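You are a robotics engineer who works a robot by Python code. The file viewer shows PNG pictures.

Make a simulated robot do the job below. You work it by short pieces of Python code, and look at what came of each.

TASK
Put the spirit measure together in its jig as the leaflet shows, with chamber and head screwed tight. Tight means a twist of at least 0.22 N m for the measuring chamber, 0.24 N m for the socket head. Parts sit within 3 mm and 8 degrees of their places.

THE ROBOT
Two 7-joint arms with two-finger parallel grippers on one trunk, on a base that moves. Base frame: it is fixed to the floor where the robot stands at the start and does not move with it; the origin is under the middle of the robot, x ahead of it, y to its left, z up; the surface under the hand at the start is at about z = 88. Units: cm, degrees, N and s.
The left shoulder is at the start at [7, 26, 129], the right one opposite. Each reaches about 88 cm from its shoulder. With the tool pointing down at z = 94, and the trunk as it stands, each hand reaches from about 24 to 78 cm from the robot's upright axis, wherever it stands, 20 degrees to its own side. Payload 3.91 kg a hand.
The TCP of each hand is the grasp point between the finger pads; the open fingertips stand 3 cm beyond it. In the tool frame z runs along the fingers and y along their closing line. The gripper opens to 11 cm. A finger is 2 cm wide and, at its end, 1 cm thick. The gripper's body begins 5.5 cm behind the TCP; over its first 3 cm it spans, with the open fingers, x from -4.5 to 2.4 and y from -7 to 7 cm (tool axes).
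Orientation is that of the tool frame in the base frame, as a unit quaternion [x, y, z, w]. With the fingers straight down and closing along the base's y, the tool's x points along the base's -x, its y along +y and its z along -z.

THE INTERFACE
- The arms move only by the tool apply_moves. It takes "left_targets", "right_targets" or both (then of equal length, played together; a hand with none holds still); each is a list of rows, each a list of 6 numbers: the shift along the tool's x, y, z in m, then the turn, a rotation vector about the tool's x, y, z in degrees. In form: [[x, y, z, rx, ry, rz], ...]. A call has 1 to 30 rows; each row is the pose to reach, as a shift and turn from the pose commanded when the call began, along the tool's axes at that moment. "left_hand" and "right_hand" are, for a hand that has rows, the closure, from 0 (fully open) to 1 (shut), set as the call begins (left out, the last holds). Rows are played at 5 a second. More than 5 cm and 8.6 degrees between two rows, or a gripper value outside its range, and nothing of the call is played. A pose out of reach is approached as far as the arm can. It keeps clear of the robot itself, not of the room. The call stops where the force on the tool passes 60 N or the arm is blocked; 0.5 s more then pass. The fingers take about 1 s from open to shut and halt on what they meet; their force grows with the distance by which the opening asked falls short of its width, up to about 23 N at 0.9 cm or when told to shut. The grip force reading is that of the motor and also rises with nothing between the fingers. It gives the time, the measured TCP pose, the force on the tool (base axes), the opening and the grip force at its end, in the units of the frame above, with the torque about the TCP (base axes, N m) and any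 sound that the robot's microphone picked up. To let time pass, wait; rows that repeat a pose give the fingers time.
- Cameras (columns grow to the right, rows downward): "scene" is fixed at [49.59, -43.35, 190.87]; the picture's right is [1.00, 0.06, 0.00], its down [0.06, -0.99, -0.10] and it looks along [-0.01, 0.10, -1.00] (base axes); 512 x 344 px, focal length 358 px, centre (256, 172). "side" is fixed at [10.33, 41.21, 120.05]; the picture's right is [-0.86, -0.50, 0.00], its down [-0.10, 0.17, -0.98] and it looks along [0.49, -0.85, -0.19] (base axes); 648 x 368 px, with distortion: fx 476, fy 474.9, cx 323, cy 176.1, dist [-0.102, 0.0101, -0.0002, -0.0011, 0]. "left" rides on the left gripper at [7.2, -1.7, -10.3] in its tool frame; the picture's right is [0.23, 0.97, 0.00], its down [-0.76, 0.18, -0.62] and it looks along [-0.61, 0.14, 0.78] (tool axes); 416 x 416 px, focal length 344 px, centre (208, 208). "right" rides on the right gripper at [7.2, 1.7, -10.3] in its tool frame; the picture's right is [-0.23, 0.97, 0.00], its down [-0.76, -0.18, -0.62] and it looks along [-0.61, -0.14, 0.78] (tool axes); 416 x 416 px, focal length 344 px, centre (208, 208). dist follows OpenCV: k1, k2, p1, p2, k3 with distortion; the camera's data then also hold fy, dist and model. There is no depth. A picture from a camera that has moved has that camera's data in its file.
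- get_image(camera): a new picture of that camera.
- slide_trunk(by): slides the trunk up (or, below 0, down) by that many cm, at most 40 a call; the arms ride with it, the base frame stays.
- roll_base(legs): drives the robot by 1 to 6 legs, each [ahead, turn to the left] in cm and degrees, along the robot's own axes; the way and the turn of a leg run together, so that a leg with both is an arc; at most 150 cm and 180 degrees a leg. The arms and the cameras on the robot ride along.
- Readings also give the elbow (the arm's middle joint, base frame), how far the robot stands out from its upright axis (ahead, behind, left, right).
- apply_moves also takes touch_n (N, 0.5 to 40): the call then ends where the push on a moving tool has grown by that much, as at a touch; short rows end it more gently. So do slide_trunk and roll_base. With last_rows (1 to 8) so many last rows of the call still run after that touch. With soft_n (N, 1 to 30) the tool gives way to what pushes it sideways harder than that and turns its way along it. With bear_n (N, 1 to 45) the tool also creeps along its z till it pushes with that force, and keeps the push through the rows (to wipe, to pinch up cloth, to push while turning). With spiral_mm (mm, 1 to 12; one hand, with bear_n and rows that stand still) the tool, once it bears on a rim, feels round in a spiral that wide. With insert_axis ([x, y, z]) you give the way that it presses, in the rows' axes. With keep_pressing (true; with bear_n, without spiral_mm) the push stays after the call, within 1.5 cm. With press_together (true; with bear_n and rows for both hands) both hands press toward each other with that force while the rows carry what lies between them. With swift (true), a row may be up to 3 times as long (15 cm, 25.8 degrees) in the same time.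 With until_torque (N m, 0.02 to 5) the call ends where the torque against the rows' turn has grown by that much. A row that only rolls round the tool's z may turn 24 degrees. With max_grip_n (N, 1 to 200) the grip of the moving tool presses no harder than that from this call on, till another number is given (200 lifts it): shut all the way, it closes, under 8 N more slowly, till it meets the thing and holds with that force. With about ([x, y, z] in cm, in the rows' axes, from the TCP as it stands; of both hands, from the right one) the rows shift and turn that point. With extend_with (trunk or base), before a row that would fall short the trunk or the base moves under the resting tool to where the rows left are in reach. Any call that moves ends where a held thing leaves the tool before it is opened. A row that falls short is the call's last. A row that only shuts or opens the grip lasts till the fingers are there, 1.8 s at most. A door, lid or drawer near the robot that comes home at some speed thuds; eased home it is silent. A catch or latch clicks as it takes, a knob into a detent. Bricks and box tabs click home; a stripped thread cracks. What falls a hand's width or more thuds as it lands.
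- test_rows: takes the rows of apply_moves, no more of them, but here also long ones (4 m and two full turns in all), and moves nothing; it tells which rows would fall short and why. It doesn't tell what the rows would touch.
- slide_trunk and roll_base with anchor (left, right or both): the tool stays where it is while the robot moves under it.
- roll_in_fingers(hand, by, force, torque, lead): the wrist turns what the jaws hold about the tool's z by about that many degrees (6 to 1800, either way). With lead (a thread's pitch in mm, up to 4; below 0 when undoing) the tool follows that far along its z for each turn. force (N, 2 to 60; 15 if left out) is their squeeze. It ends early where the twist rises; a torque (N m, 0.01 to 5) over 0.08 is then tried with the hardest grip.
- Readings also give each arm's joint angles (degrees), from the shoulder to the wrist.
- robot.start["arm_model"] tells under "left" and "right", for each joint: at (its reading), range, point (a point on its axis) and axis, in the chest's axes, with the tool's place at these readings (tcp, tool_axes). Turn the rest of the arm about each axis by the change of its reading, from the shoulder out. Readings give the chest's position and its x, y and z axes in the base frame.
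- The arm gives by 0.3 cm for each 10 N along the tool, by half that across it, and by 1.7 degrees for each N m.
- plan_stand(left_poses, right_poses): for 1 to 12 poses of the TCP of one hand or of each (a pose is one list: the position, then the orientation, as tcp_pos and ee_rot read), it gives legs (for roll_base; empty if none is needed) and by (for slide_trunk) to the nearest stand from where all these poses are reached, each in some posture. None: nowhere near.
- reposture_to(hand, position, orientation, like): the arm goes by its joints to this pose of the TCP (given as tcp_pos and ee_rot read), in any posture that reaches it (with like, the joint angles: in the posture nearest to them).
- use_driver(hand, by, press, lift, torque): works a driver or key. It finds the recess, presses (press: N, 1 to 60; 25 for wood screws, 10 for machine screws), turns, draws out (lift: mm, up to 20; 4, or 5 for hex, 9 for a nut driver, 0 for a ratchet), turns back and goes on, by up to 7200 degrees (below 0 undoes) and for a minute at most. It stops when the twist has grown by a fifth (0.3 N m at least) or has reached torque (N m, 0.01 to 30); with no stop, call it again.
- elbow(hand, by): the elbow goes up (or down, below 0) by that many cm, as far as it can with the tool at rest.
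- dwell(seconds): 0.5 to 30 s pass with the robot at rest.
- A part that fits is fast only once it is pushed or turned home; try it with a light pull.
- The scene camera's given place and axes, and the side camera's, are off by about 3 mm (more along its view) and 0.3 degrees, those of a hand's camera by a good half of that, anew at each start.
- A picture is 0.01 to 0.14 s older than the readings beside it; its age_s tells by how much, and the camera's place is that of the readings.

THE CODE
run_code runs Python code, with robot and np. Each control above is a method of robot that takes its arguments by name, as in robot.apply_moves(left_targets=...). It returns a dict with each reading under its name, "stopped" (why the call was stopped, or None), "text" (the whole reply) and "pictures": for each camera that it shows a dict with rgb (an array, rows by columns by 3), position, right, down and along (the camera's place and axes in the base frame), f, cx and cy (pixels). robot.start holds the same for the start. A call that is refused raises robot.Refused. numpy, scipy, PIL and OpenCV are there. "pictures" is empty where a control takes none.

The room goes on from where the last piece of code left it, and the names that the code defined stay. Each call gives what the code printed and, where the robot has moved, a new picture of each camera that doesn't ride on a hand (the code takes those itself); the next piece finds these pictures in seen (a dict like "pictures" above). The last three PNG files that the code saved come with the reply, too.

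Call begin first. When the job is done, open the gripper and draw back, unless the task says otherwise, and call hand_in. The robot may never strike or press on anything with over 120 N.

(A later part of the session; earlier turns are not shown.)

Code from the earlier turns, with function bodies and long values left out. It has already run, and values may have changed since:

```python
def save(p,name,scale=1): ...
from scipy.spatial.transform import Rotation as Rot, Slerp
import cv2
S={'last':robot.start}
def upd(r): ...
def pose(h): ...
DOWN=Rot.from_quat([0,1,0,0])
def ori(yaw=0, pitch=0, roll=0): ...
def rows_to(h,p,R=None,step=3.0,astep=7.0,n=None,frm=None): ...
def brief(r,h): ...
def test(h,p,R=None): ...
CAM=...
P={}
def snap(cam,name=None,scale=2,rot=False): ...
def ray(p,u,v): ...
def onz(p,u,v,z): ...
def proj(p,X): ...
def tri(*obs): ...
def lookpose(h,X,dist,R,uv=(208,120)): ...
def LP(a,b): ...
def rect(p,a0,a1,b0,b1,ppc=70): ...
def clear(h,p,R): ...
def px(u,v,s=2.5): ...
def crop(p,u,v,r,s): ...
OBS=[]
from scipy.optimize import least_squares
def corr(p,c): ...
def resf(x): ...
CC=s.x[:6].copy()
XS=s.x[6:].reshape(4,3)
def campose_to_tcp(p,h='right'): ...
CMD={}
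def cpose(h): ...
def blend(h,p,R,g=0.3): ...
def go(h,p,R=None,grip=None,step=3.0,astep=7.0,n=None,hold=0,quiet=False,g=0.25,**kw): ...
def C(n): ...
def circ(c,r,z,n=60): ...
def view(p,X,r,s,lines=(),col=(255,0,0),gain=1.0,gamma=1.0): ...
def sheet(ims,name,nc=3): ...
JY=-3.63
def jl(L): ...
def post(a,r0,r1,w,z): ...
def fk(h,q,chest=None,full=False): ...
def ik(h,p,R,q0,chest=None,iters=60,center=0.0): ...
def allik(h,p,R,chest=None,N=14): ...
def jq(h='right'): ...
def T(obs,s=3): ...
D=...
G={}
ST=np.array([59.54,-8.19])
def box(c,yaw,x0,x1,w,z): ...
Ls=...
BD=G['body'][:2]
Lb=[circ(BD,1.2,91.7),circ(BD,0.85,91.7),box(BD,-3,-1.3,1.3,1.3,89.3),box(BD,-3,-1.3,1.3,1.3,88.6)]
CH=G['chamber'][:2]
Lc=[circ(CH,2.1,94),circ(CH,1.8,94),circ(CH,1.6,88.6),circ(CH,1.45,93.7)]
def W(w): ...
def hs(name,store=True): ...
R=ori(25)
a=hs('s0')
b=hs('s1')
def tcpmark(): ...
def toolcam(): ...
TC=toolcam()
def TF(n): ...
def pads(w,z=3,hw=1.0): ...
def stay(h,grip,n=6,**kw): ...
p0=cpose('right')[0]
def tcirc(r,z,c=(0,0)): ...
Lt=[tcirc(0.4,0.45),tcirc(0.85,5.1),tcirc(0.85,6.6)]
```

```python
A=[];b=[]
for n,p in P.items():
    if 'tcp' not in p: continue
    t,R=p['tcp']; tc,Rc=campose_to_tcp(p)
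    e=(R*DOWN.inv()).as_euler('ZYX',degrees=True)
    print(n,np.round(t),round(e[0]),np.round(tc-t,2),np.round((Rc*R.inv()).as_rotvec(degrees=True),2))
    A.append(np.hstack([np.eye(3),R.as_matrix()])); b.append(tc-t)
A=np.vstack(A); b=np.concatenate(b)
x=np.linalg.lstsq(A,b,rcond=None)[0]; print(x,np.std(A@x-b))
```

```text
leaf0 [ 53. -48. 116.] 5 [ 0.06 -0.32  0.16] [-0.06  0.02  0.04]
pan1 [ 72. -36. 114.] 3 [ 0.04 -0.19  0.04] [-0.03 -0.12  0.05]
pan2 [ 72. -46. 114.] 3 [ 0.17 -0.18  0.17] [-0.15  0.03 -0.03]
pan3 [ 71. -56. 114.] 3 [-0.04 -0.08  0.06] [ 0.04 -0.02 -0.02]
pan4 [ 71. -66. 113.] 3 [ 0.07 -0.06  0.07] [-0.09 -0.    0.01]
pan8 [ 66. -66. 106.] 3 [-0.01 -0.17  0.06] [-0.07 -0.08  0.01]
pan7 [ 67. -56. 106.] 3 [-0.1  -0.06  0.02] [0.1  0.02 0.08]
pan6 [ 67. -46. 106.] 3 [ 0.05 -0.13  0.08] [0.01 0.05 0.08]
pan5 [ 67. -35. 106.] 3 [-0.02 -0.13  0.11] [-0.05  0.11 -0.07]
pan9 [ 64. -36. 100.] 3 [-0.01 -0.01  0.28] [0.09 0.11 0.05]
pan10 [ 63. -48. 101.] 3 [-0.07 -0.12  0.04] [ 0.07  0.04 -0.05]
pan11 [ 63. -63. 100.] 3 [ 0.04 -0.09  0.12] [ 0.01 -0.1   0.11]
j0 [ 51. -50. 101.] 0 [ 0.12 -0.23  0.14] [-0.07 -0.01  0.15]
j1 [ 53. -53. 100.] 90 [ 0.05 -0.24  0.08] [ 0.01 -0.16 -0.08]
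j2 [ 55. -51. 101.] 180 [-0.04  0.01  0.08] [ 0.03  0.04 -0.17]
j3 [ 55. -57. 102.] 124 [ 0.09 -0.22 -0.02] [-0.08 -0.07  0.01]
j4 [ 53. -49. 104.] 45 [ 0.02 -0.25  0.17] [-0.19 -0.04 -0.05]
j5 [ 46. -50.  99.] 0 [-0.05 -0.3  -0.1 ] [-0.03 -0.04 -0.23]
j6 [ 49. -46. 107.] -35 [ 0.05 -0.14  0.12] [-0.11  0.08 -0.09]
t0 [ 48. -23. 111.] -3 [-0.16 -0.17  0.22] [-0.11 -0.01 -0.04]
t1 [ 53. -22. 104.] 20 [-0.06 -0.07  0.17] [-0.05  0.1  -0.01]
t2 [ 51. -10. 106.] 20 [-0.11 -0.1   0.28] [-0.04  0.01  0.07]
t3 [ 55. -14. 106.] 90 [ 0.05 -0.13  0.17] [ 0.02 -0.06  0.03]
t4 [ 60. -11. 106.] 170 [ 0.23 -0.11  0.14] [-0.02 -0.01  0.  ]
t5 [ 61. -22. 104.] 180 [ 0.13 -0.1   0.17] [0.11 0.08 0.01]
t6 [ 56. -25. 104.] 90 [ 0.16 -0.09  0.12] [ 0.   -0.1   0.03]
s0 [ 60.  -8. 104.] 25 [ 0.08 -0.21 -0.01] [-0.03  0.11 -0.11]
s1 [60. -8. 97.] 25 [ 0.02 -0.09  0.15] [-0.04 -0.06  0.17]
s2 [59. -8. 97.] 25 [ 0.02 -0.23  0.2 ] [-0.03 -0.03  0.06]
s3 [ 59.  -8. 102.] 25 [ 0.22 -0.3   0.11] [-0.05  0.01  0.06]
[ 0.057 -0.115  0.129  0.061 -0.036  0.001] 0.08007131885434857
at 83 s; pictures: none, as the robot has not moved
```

```python
BIAS=np.array([0.05,-0.14,0.12])
for n,p in P.items():
    if 'tcp' in p and 'est' not in p:
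        t,R=p['tcp']; tc,Rc=campose_to_tcp(p)
        p['est']=((t+BIAS+tc)/2,Rot.concatenate([R,Rc]).mean())
def pose(h):
    r=S['last']; return np.array(r[h+'_tcp_pos'],float)+(BIAS if h=='right' else 0), Rot.from_quat(r[h+'_ee_rot'])
CMD['right']=(CMD['right'][0]+BIAS,CMD['right'][1])
def mkTC(c):
    c0,M=CAM['right']; U,_,Vt=np.linalg.svd(M.T); M2=Rot.from_rotvec(c[3:6],degrees=True).as_matrix()@U@Vt
    return dict(position=c0+c[:3],right=M2[:,0],down=M2[:,1],along=M2[:,2],f=344.,cx=208.,cy=208.)
def world(tc,est,rgb=None):
    t,R=est; return dict(position=t+R.apply(tc['position']),right=R.apply(tc['right']),down=R.apply(tc['down']),along=R.apply(tc['along']),f=344.,cx=208.,cy=208.,rgb=rgb)
OB2=list(OBS)+[(n,k,*px(u,v,3)) for k in('rodtop','chamber','cap','seal','tray1','tray2','peg','head','body') for n,u,v in D[k]]
keys=sorted({o[1] for o in OB2}); vs=sorted({o[0] for o in OB2})
X00={**dict(zip('ABCD',XS)),**G}
u0,v0=proj(TF('s3'),[0,0,3])[0]
rod_uv=(u0-100+(1291-1040)/2.6+0.0,v0-100+346/2.6)
def resf(x):
    tc=mkTC(x[:6]); X=dict(zip(keys,x[6:6+3*len(keys)].reshape(-1,3))); dv=dict(zip(vs,x[6+3*len(keys):].reshape(-1,3))); r=[]
    cams={n:world(tc,(P[n]['est'][0]+dv[n],P[n]['est'][1])) for n in vs}
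    for n,k,u,v in OB2: r+=list((proj(cams[n],X[k])[0]-[u,v])/(0.3 if k in 'ABCD' else 0.7))
    return np.r_[r,x[:3]/0.15,x[3:6]/0.18,x[6+3*len(keys):]/0.045]
x0=np.r_[np.zeros(6),np.concatenate([X00[k] for k in keys]),np.zeros(3*len(vs))]
s=least_squares(resf,x0); print(s.x[:6],np.sqrt(np.diag(np.linalg.inv(s.jac.T@s.jac)))[:6],np.std(s.fun))
TC=mkTC(s.x[:6]); XX=dict(zip(keys,s.x[6:6+3*len(keys)].reshape(-1,3)))
for k in keys: print(k,XX[k])
print('jig',np.mean([XX[k] for k in 'ABCD'],0))
print('rod in tool',onz(TC,*rod_uv,0.45))
for n,d in zip(vs,s.x[6+3*len(keys):].reshape(-1,3)): P[n]['est']=(P[n]['est'][0]+d,P[n]['est'][1])
def C(n): return world(TC,P[n]['est'],P[n]['rgb'])
```

```text
[-0.17  -0.089  0.075  0.047 -0.004 -0.037] [0.055 0.048 0.096 0.087 0.093 0.126] 0.47141040987455596
A [ 48.404 -55.701  89.038]
B [ 49.036 -45.557  89.033]
C [ 58.195 -46.14   89.038]
D [ 57.558 -56.278  89.032]
body [ 50.48  -17.021  91.872]
cap [ 62.476 -19.94   90.073]
chamber [53.2   -6.523 94.216]
head [ 57.327 -17.544  92.071]
peg [ 51.721 -13.226  89.894]
rodtop [59.513 -8.271 96.686]
seal [ 55.553 -24.913  89.56 ]
tray1 [ 63.673 -28.451  88.826]
tray2 [65.311 -2.696 88.853]
jig [ 53.298 -50.919  89.036]
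rod in tool [-0.04  -0.073  0.45 ]
at 83 s; pictures: none, as the robot has not moved
```

```python
JC=np.array([53.30,-50.92])
def hs(name):
    p=snap('right'); t,R=p['tcp']; tc,Rc=campose_to_tcp(p)
    p['est']=((t+tc)/2,Rot.concatenate([R,Rc]).mean()); p['tcp']=(t-BIAS,R); P[name]=p
    return C(name)
R=ori(25.3)
go('right',[*ST,106],R,quiet=True)
go('right',[*JC,106],R,hold=1); jq()
go('right',[*JC,101.2],R,hold=2,step=1.5,touch_n=4)
a=hs('s4'); print(P['s4']['est'][0],cpose('right')[0])
JL=[circ(JC,2.8,90.95),circ(JC,0.7,90.95)]+[post(a_,1.35,2.05,0.45,93.4) for a_ in(45,135,225,315)]
sdn=snap('side')
sheet([view(a,[*JC,93],90,4,JL,gamma=0.9),view(sdn,[*JC,94],36,10)],'a.png',2)
```

```text
right t=87.7 p [ 53.28 -51.07 105.95] ypr [25.07 -0.14 -0.09] F [-0.3, 0.0, -0.6] M [0.01, -0.02, -0.03] w 0.69 gf 17.9 stop: None
    right joints allow a turn about the tool's z of: [80.0, -270.0]
   q [103.8, 53.8, -123.9, 80.9, -68.8, 11.4, 91.7] chest z 135.9
right t=90.1 p [ 53.44 -50.93 101.19] ypr [25.07 -0.14 -0.09] F [-0.2, 0.3, 0.8] M [0.0, -0.02, 0.0] w 0.69 gf 18.2 stop: None
    right joints allow a turn about the tool's z of: [90.0, -270.0]
[ 53.405 -50.848 101.169] [ 53.335 -50.922 101.198]
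at 90 s; pictures: scene, side, a.png
```

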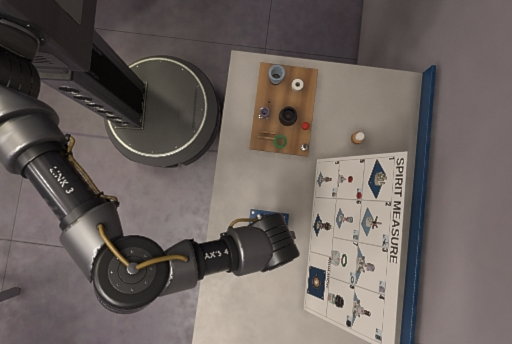

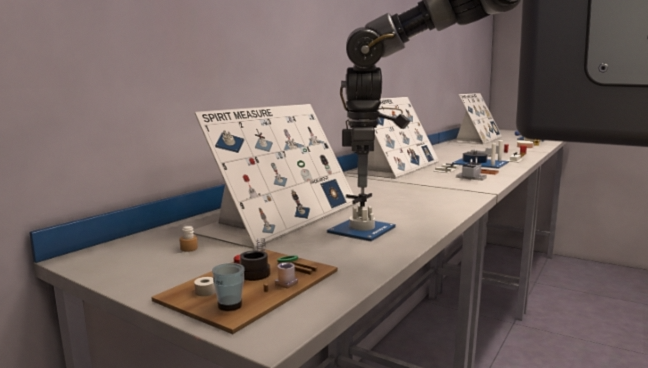

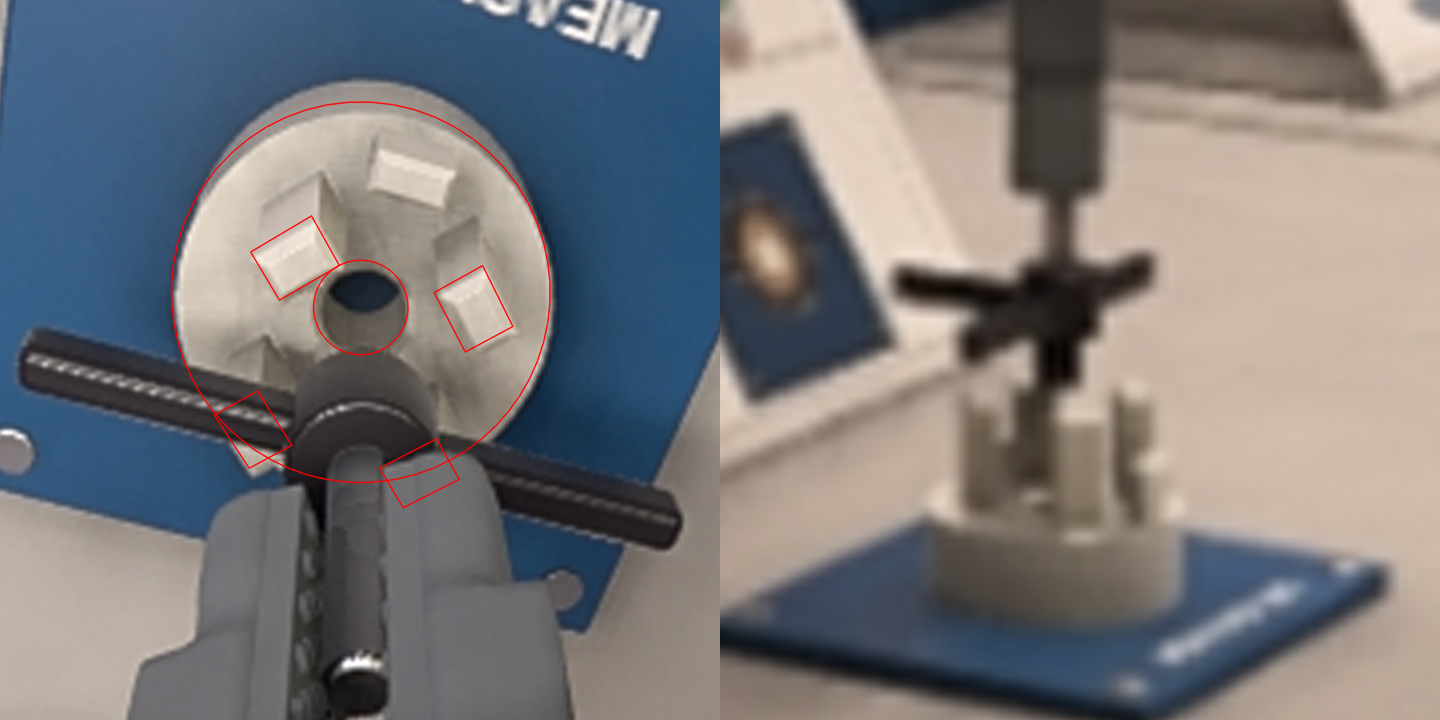

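```python
r=go('right',[*JC,97.0],R,step=0.25,touch_n=3)
a=hs('s5'); sdn=snap('side')
sheet([view(a,[*JC,93],90,4,JL,gamma=0.9),view(sdn,[*JC,94],36,10)],'a.png',2)
```

```text
right t=94.2 p [ 53.38 -51.07  97.31] ypr [25.29 -0.    0.  ] F [0.9, -0.7, 0.6] M [0.0, 0.04, -0.02] w 0.69 gf 18.1 stop: stopped in row 17 (right hand): the force on the tool changed by as much as was asked; the commanded pose now lies on the row's line, as far along as the tool got
    right joints allow a turn about the tool's z of: [90.0, -270.0] | stopped in row 17 (right hand): the force on the tool changed by as much as was asked; the commanded pose now lies on the row's line, as far along as the tool got
at 94 s; pictures: scene, side, a.png
```

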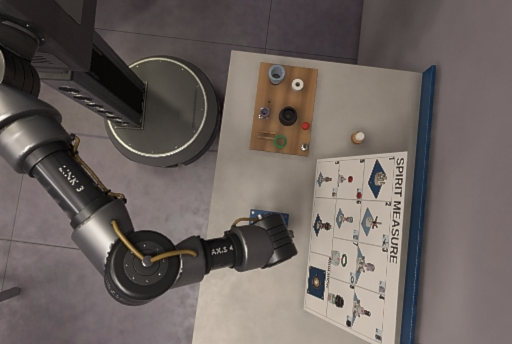

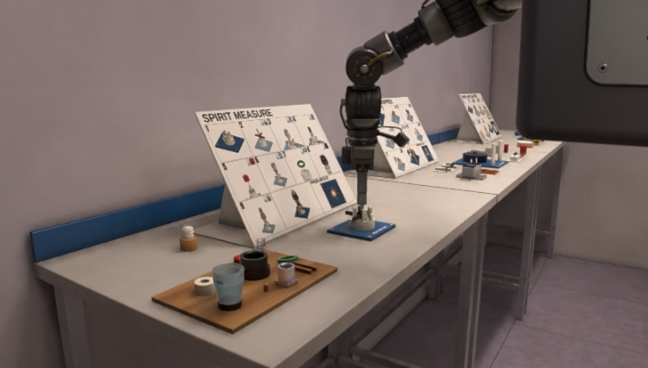

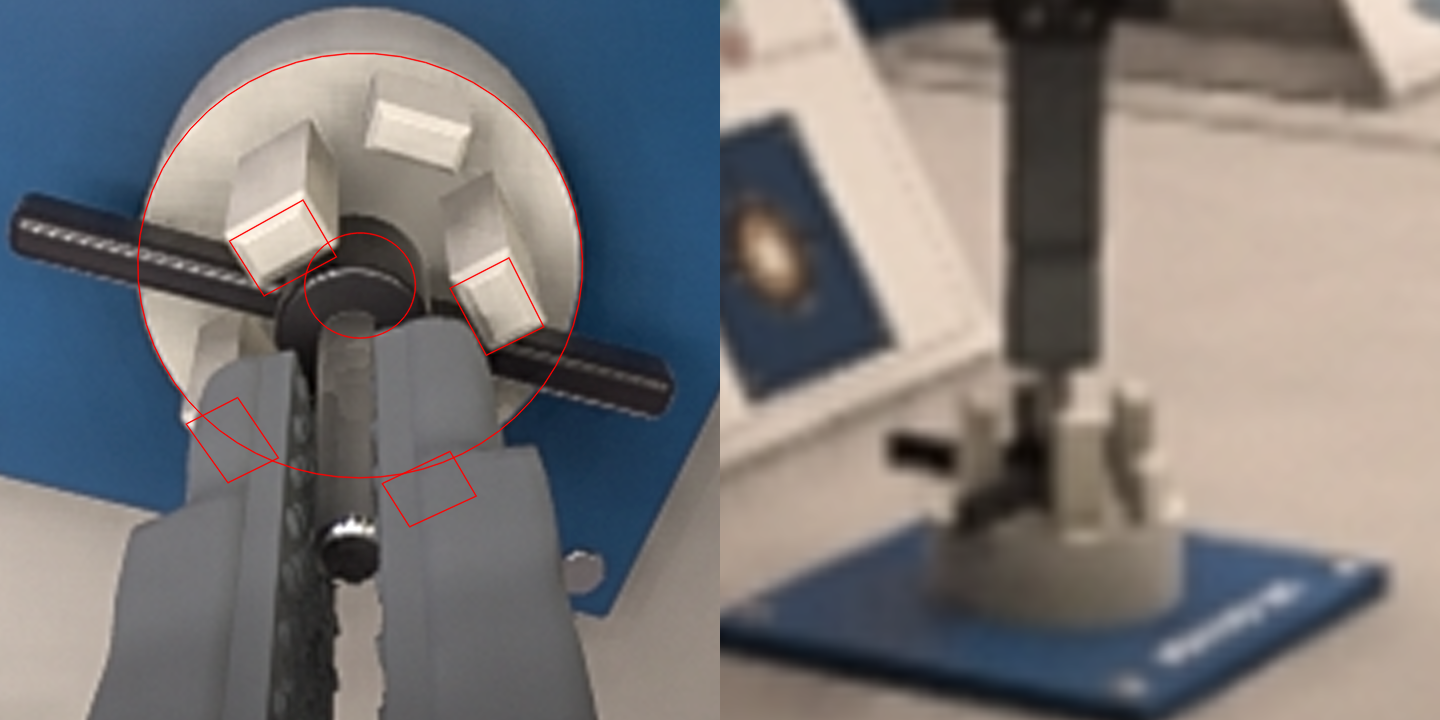

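```python
def rel(h,d,n=1,hold=0,grip=None,**kw):
    p,R=cpose(h); return go(h,p+np.array(d,float),R,n=n,hold=hold,grip=grip,**kw)
def brief(r,h):
    L=S['last']; p,R=pose(h)
    e=(R*DOWN.inv()).as_euler('ZYX',degrees=True)
    print(h,'t=%.1f'%L['clock'],'p',np.round(p,2),'ypr',np.round([e[0],-e[1],e[2]],1),'F',L[h+'_ft_force'],'M',L[h+'_moment'],'w',L[h+'_grip_width'],'gf',L[h+'_grip_force'])
    known=('clock','left_','right_','trunk travel','robot x','stands out','chest','right joints allow','left joints allow')
    ex=[l for l in r['text'].split('\n') if not l.startswith(known) and l.strip()]
    if ex: print('   ',' | '.join(ex))
rel('right',[0,0,-0.25],n=3,hold=3,g=0)
stay('right',W(2.5),n=4)
go('right',[*JC,104],R,step=1.5,hold=1,grip=W(2.5))
ims=[]
for nm,yaw in [('s6',10),('s7',100)]:
    R2=ori(yaw); t=lookpose('right',[*JC,94],21,R2,uv=(208,130))
    go('right',t,R2,hold=2,astep=8,grip=W(7)); hs(nm)
Lst=[circ(JC,0.4,97.0),circ(JC,0.85,92.35)]+[box(JC,a+JY,0.8,4.2,0.25,92.0) for a in(0,90,270)]
sheet([view(C(n),[*JC,93.5],90,4,Lst,gamma=0.9) for n in('s6','s7')],'a.png',2)
```

```text
right t=95.5 p [ 53.33 -51.06  97.3 ] ypr [25.3  0.1 -0.1] F [0.3, -1.7, 5.7] M [-0.03, 0.06, 0.02] w 0.69 gf 18.0
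right t=97.3 p [ 53.37 -51.07  97.27] ypr [25.3 -0.1  0. ] F [-0.1, -0.1, -0.1] M [0.0, 0.03, -0.01] w 2.5 gf 0.2
right t=98.7 p [ 53.24 -50.65 103.95] ypr [25.3 -0.   0. ] F [-0.3, 0.2, 0.1] M [-0.01, -0.03, 0.01] w 2.5 gf 0.1
right t=99.7 p [ 51.6  -50.64 102.61] ypr [10.2 -0.1 -0.1] F [-0.9, 0.1, 0.3] M [-0.01, 0.0, 0.01] w 6.99 gf 0.0
right t=102.7 p [ 53.24 -52.62 102.59] ypr [100.3   0.2  -0. ] F [-0.8, 0.4, -0.8] M [0.01, -0.03, -0.01] w 6.99 gf 0.1
at 103 s; pictures: scene, side, a.png
```

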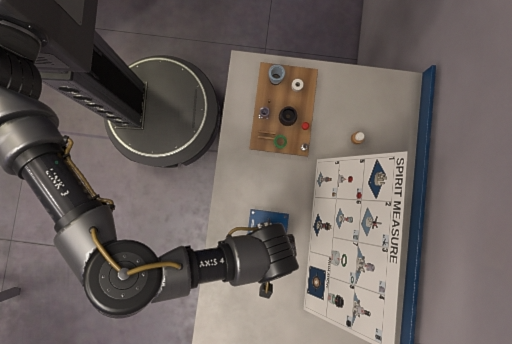

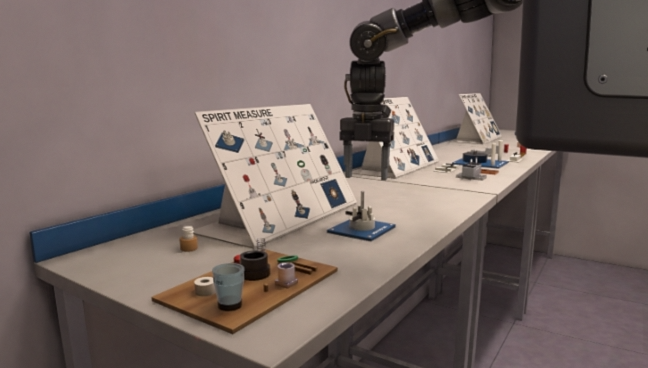

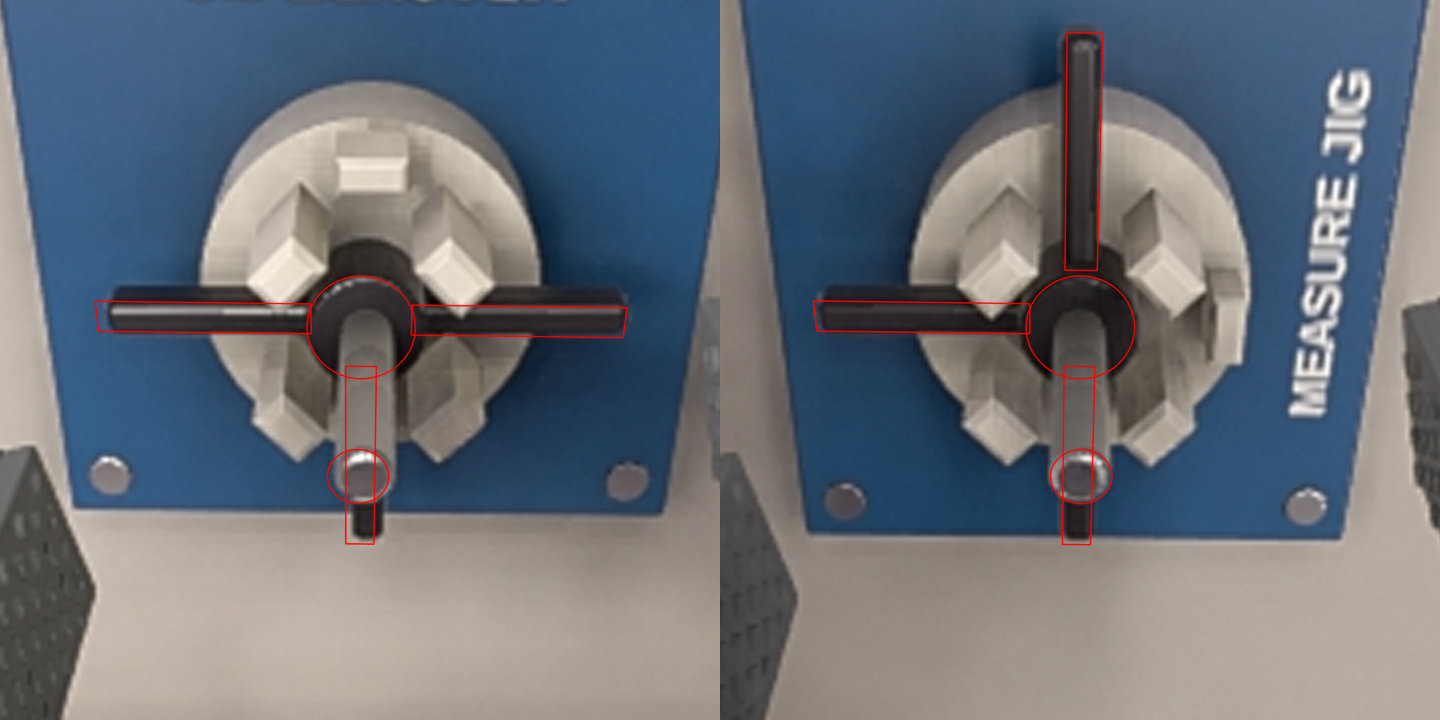

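```python
def go(h,p,R=None,grip=None,step=3.0,astep=7.0,n=None,hold=0,quiet=False,g=0.2,**kw):
    if R is None: R=cpose(h)[1]
    p=np.array(p,float)
    while True:
        p0,R0=cpose(h)
        rows=rows_to(h,p,R,step,astep,n,frm=(p0,R0))
        more=len(rows)+hold>30
        if more: rows=rows[:25]
        else: rows=rows+[rows[-1]]*hold
        a={h+'_targets':rows}
        if grip is not None: a[h+'_hand']=grip
        r=upd(robot.apply_moves(**a,**kw))
        pe=p0+R0.apply(np.array(rows[-1][:3])*100); Re=R0*Rot.from_rotvec(rows[-1][3:],degrees=True)
        if r['stopped'] and "on the row's line" in r['stopped'] and np.linalg.norm(pe-p0)>1e-3 and np.linalg.norm(rows[-1][3:])<2:
            f=(pose(h)[0]-p0)@(pe-p0)/np.linalg.norm(pe-p0)**2
            CMD[h]=(p0+f*(pe-p0),R0*Rot.from_rotvec(f*np.array(rows[-1][3:]),degrees=True))
        elif r['stopped'] or 'out of reach' in r['text'] or 'bear_n' in kw or 'soft_n' in kw or np.linalg.norm(pe-pose(h)[0])>1.0: CMD[h]=pose(h)
        else: blend(h,pe,Re,g)
        if not more or r['stopped']: break
    if not quiet: brief(r,h)
    return r
BD=XX['body'][:2]
go('right',[52,-45,106],ori(100),quiet=True,grip=W(7))
for nm,yaw,pit in [('b0',110,0),('b1',42,0)]:
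    R2=ori(yaw,pit); t=lookpose('right',[*BD,90],20,R2,uv=(208,125))
    go('right',t,R2,hold=2,astep=8); hs(nm)
def bodyL(c,yaw,z0): return [circ(c,1.35,z0+3.05),circ(c,0.95,z0+3.05),box(c,yaw,-1.3,1.3,1.3,z0+0.7),box(c,yaw,-1.3,1.3,1.3,z0)]
sheet([view(C(n),[*BD,90.3],48,7.5,bodyL(BD,-3.6,88.83),gamma=0.9) for n in('b0','b1')],'a.png',2)
```

```text
right t=106.4 p [ 50.73 -18.16  97.79] ypr [109.7  -0.1   0.1] F [-0.1, -0.6, 0.7] M [-0.02, 0.02, 0.01] w 6.99 gf 0.0
right t=108.6 p [ 49.52 -17.55  97.84] ypr [42.2 -0.   0. ] F [0.4, -0.7, -0.6] M [0.05, 0.0, -0.03] w 6.99 gf 0.1
at 109 s; pictures: scene, side, a.png
```

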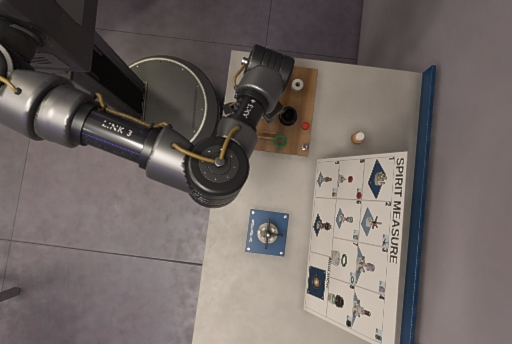

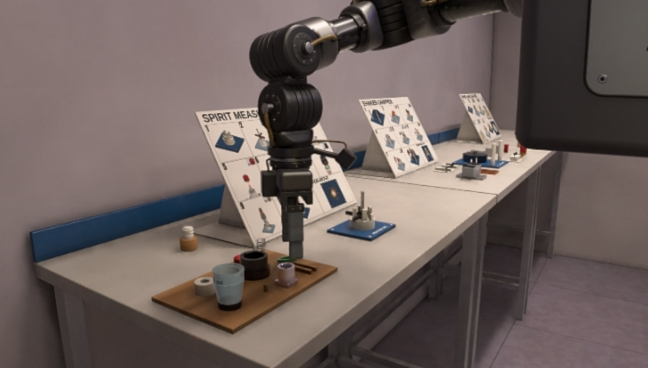

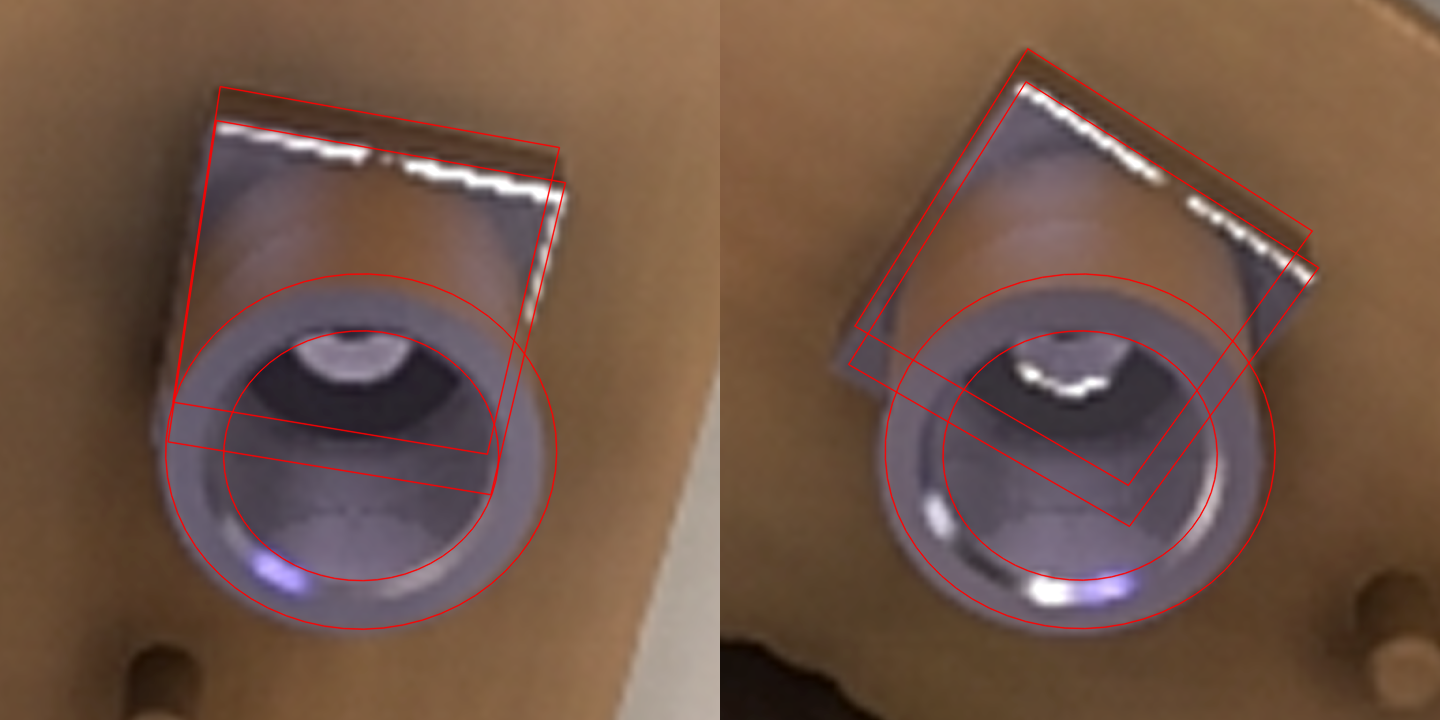

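```python
R=ori(41)
go('right',[*BD,97],R,grip=W(4.6),hold=1,quiet=True)
go('right',[*BD,93.4],R,step=1.0,hold=2,touch_n=4)
hs('b2')
stay('right',1.0,max_grip_n=15)
hs('b3')
rel('right',[0,0,6],n=5,hold=1)
hs('b4')
def bodyT(c,yaw,zt): return [tcirc(1.35,zt,c),tcirc(0.95,zt,c),box(c,yaw,-1.3,1.3,1.3,zt+2.35),box(c,yaw,-1.3,1.3,1.3,zt+3.05)]
sheet([view(TF(n),[0,0,3],75,3.5,bodyT((0,0),45.3,1.53),gamma=0.9) for n in('b2','b3','b4')],'a.png')
```

```text
right t=111.8 p [ 50.57 -16.96  93.55] ypr [41.2 -0.1 -0.2] F [-0.9, -0.1, 0.7] M [0.01, 0.01, -0.02] w 4.57 gf 0.1
right t=114.0 p [ 50.54 -16.94  93.57] ypr [41.   0.1 -0.1] F [-0.3, -0.3, -0.4] M [-0.01, 0.03, 0.0] w 2.58 gf 13.2
right t=115.7 p [ 50.5  -16.98  99.5 ] ypr [41.   0.1 -0.1] F [-0.5, 0.3, -0.3] M [0.02, -0.01, 0.02] w 2.58 gf 12.9
at 116 s; pictures: scene, side, a.png
```

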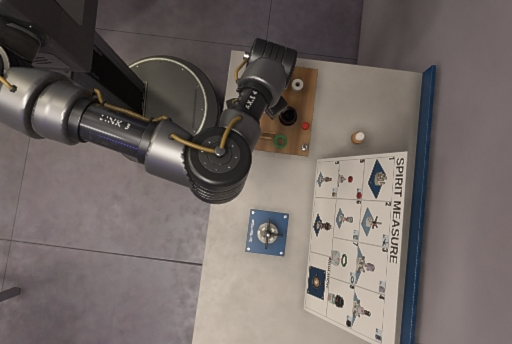

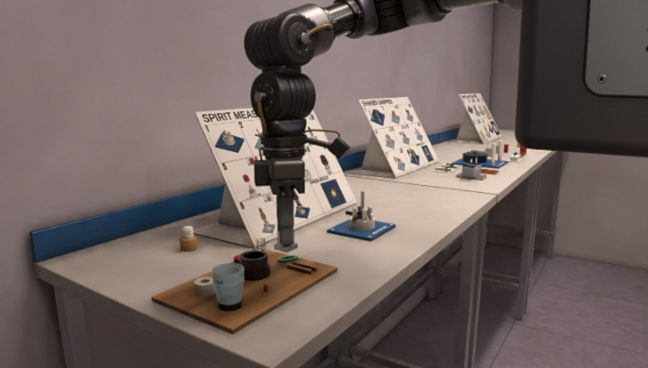

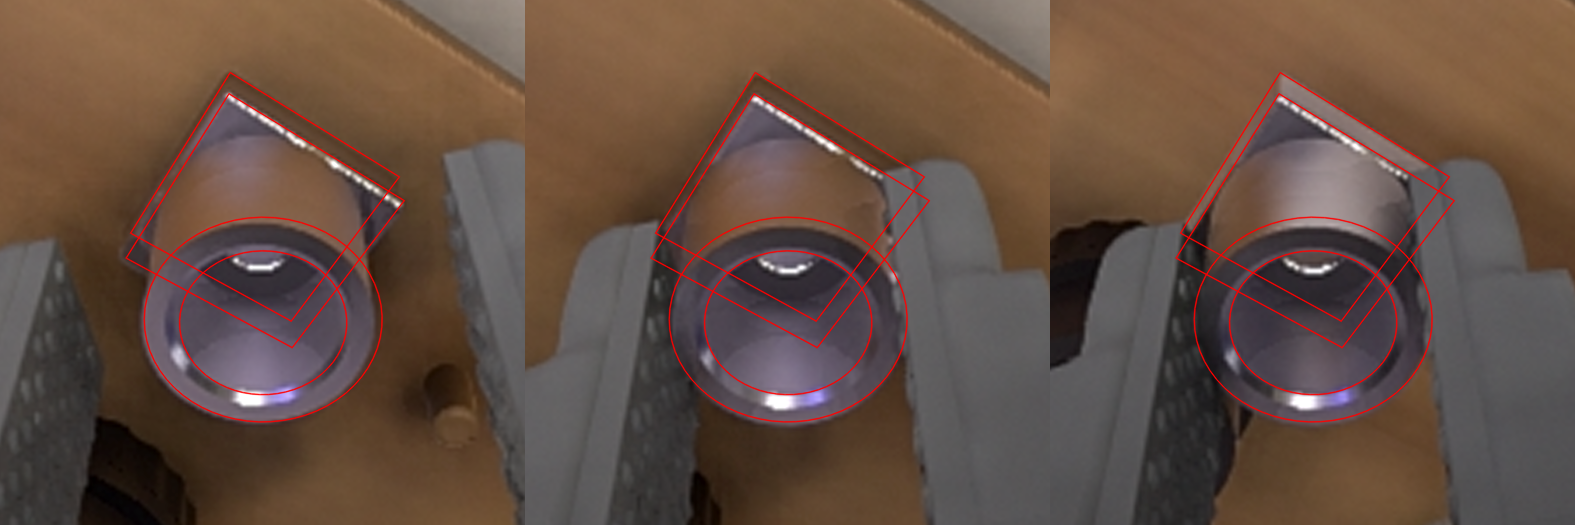

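```python
SCR={k:XX[k] for k in 'ABCD'}
def find_screw(p,X,show=None):
    u,v=proj(p,X)[0]
    if not(14<u<402 and 10<v<300): return None
    r=18;s=6
    c=crop(p,u,v,r,s); f=c.astype(float); bl=(f[...,2]-f[...,0])/(f[...,2]+f[...,0]+10)
    ring=proj(p,circ(X,0.55,X[2],40)); q=np.clip(np.round((ring-[u-r,v-r])*s).astype(int),0,2*r*s-1)
    bg=np.median(bl[q[:,1],q[:,0]])
    if bg<0.12: return None
    m=(bl<bg*0.5).astype(np.uint8); nl,lab,st,ce=cv2.connectedComponentsWithStats(m); l=lab[r*s,r*s]
    if l==0: return None
    ea=cv2.contourArea(((proj(p,circ(X,0.32,X[2]))-[u-r,v-r])*s).astype(np.float32))
    if not 0.7<st[l,4]/ea<1.35: return None
    return np.array([u-r+ce[l][0]/s,v-r+ce[l][1]/s])
def jigloc(n,apply=True):
    p=C(n); ob={k:find_screw(p,X) for k,X in SCR.items()}; ob={k:v for k,v in ob.items() if v is not None}
    if not ob: print('no screws'); return None
    t,R=P[n]['est']
    def f(d):
        q=world(TC,(t+d[:3],Rot.from_rotvec(d[3:],degrees=True)*R))
        return np.r_[np.concatenate([proj(q,SCR[k])[0]-v for k,v in ob.items()])/0.3,d[:3]/0.06,d[3:]/0.08]
    s=least_squares(f,np.zeros(6)); d=s.x
    print('  jigloc',n,list(ob),'est',np.round(t,2),'->',np.round(t+d[:3],2),'drot',np.round(d[3:],2),'res',np.round(np.abs(s.fun[:-6]).max()*0.3,2))
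    if apply and not P[n].get('jl'): P[n]['est']=(t+d[:3],Rot.from_rotvec(d[3:],degrees=True)*R); P[n]['jl']=True
    return t+d[:3]
for n in('s4','s5','s6','s7'): jigloc(n)
print(P['b2']['est'][0],P['b3']['est'][0])
R=ori(41+45.7)
go('right',[*BD,106],ori(41),quiet=True)
tgt=np.r_[JC,0]-R.apply([-0.08,0,0])
go('right',tgt+[0,0,106],R,quiet=True)
go('right',tgt+[0,0,102.4],R,step=1.5,hold=2,touch_n=3)
hs('b5'); jigloc('b5'); print(tgt)
sdn=snap('side')
t,Rr=P['b5']['est']
sheet([view(C('b5'),[*JC,97],110,3.3,JL+[circ(JC,0.4,97.0)],gamma=0.9),view(sdn,[*JC,96],36.3,10)],'a.png',2)
```

```text
no screws
no screws
no screws
no screws
[ 50.535 -16.949  93.52 ] [ 50.487 -16.937  93.575]
right t=121.5 p [ 53.2  -51.03 102.3 ] ypr [86.8  0.2 -0.1] F [0.8, 0.4, -0.3] M [0.0, 0.03, 0.01] w 2.58 gf 13.4
no screws
[ 53.295 -51.      0.   ]
at 122 s; pictures: scene, side, a.png
```

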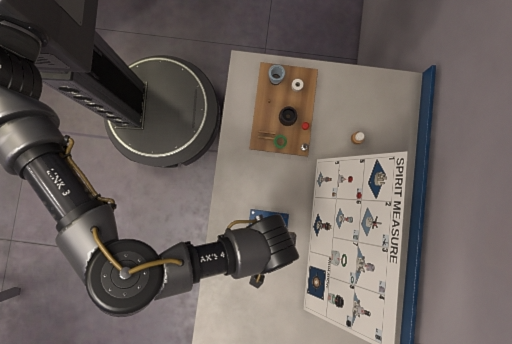

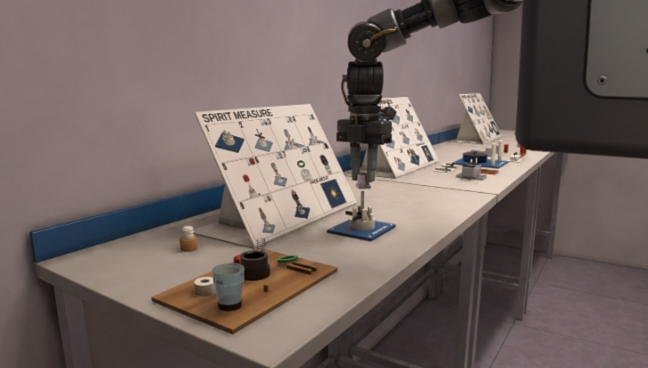

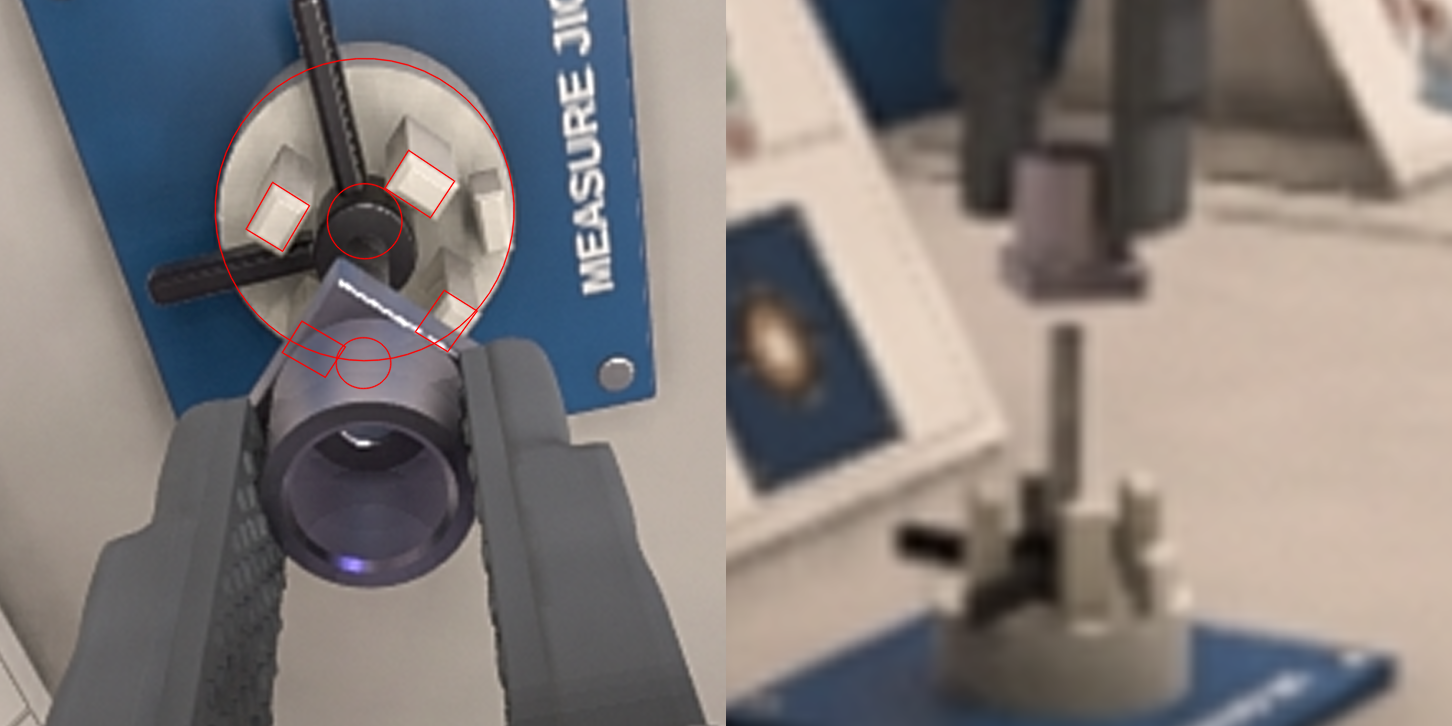

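```python
def find_screw(p,X,show=None):
    u,v=proj(p,X)[0]
    if not(12<u<404 and 9<v<300): return None
    r=18;s=6
    c=crop(p,u,v,r,s); f=c.astype(float); bl=(f[...,2]-f[...,0])/(f[...,2]+f[...,0]+10)
    ring=proj(p,circ(X,0.62,X[2],40)); q=np.clip(np.round((ring-[u-r,v-r])*s).astype(int),0,2*r*s-1)
    bg=np.median(bl[q[:,1],q[:,0]])
    if bg<0.1: return None
    m=(bl<bg*0.5).astype(np.uint8); nl,lab,st,ce=cv2.connectedComponentsWithStats(m); l=lab[r*s,r*s]
    if l==0: return None
    ea=cv2.contourArea(((proj(p,circ(X,0.4,X[2]))-[u-r,v-r])*s).astype(np.float32))
    if show: print(st[l,4]/ea)
    if not 0.75<st[l,4]/ea<1.3: return None
    return np.array([u-r+ce[l][0]/s,v-r+ce[l][1]/s])
for n in('s4','s5','s6','s7','b5'): jigloc(n)
print(cpose('right')[0])
sheet([view(C(n),[*JC,93.5],70,5,Lst,gamma=0.9) for n in('s6','s7')],'a.png',2)
```

```text
jigloc s4 ['B', 'D'] est [ 53.4  -50.85 101.17] -> [ 53.32 -50.91 101.17] drot [-0.03  0.02  0.03] res 0.19
  jigloc s5 ['B', 'D'] est [ 53.34 -50.97  97.27] -> [ 53.36 -50.95  97.31] drot [-0.   -0.01  0.02] res 0.12
  jigloc s6 ['A', 'B', 'C', 'D'] est [ 51.53 -50.59 102.58] -> [ 51.52 -50.71 102.61] drot [-0.06 -0.   -0.03] res 0.21
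  jigloc s7 ['A', 'B', 'C', 'D'] est [ 53.26 -52.64 102.59] -> [ 53.26 -52.69 102.62] drot [-0.01 -0.    0.04] res 0.13
  jigloc b5 ['B'] est [ 53.2  -50.95 102.24] -> [ 53.18 -50.99 102.22] drot [-0.02  0.    0.01] res 0.09
[ 53.276 -51.006 102.38 ]
at 122 s; pictures: a.png
```

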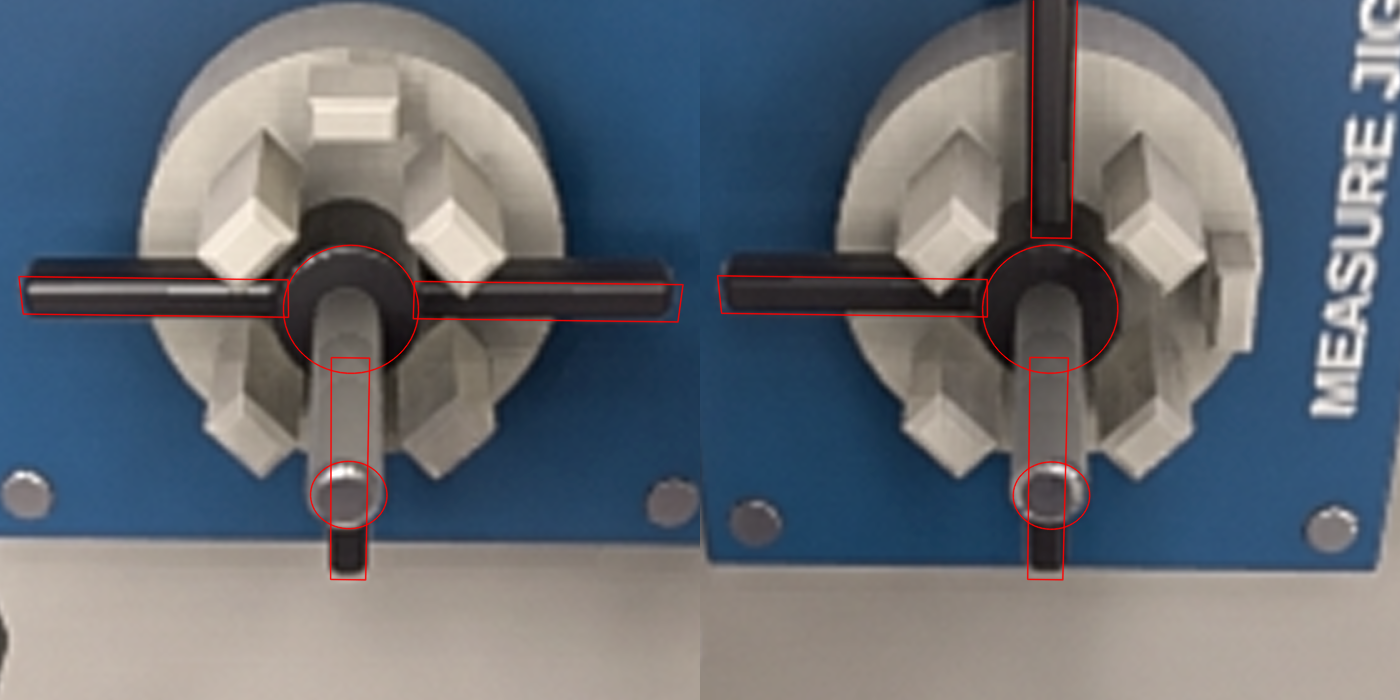

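```python
rel('right',[0.11,0.04,-0.3],n=1,hold=2,g=0)
hs('b6'); jigloc('b6')
p=cpose('right')[0]
r=go('right',[p[0],p[1],100.0],R,step=0.15,touch_n=2.5,g=0)
hs('b7'); sdn=snap('side')
sheet([view(C('b7'),[*JC,97],110,3.3,[circ(JC,0.4,97.0)],gamma=0.9),view(sdn,[*JC,96],36.3,10)],'a.png',2)
```

```text
right t=122.2 p [ 53.39 -51.1  102.05] ypr [86.8  0.2 -0.1] F [0.3, -0.1, -0.3] M [-0.02, -0.02, -0.02] w 2.58 gf 13.2
  jigloc b6 ['B'] est [ 53.46 -51.05 102.05] -> [ 53.35 -51.09 102.05] drot [-0.01  0.04  0.02] res 0.17
right t=125.5 p [ 53.31 -50.93  99.93] ypr [86.8  0.2 -0.1] F [0.6, -0.2, -0.1] M [0.05, 0.01, 0.03] w 2.58 gf 13.9
at 126 s; pictures: scene, side, a.png
```

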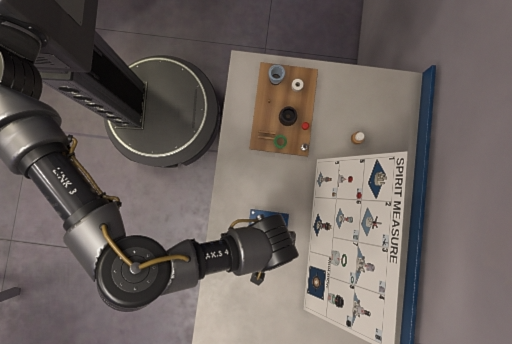

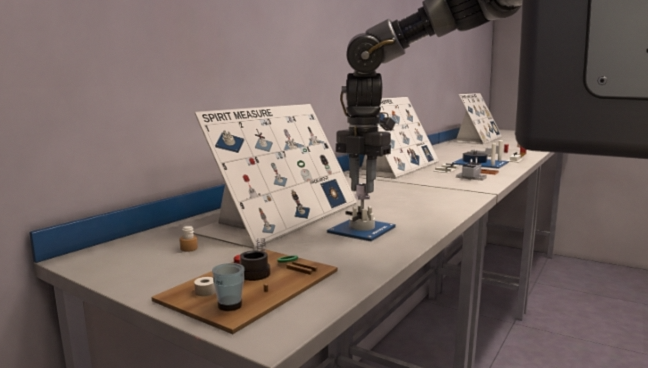

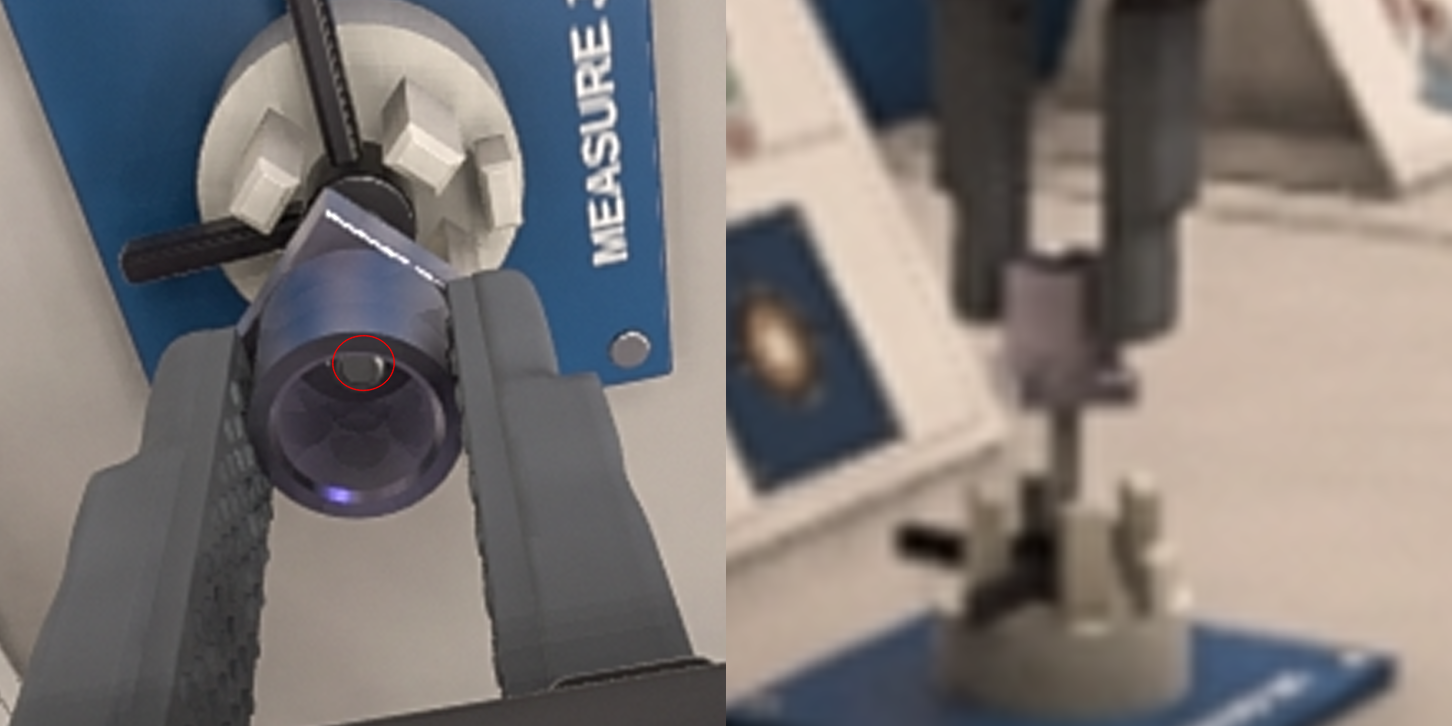

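```python
p=cpose('right')[0]
r=go('right',[p[0]-0.03,p[1],96.5],R,step=0.15,touch_n=3,g=0)
hs('b8'); jigloc('b8'); sdn=snap('side')
sheet([view(C('b8'),[*JC,95],110,3.3,[circ(JC,0.4,97.0)],gamma=0.9),view(sdn,[*JC,96],36.3,10)],'a.png',2)
```

```text
right t=129.6 p [ 53.22 -50.83  97.66] ypr [86.8  0.2 -0.1] F [0.1, -0.2, 0.2] M [0.0, -0.01, -0.02] w 2.58 gf 13.8
    stopped in row 18 (right hand): the force on the tool changed by as much as was asked; the commanded pose now lies on the row's line, as far along as the tool got
  jigloc b8 ['B', 'D'] est [ 53.24 -50.89  97.75] -> [ 53.27 -51.01  97.76] drot [-0.03 -0.01 -0.01] res 0.11
at 130 s; pictures: scene, side, a.png
```

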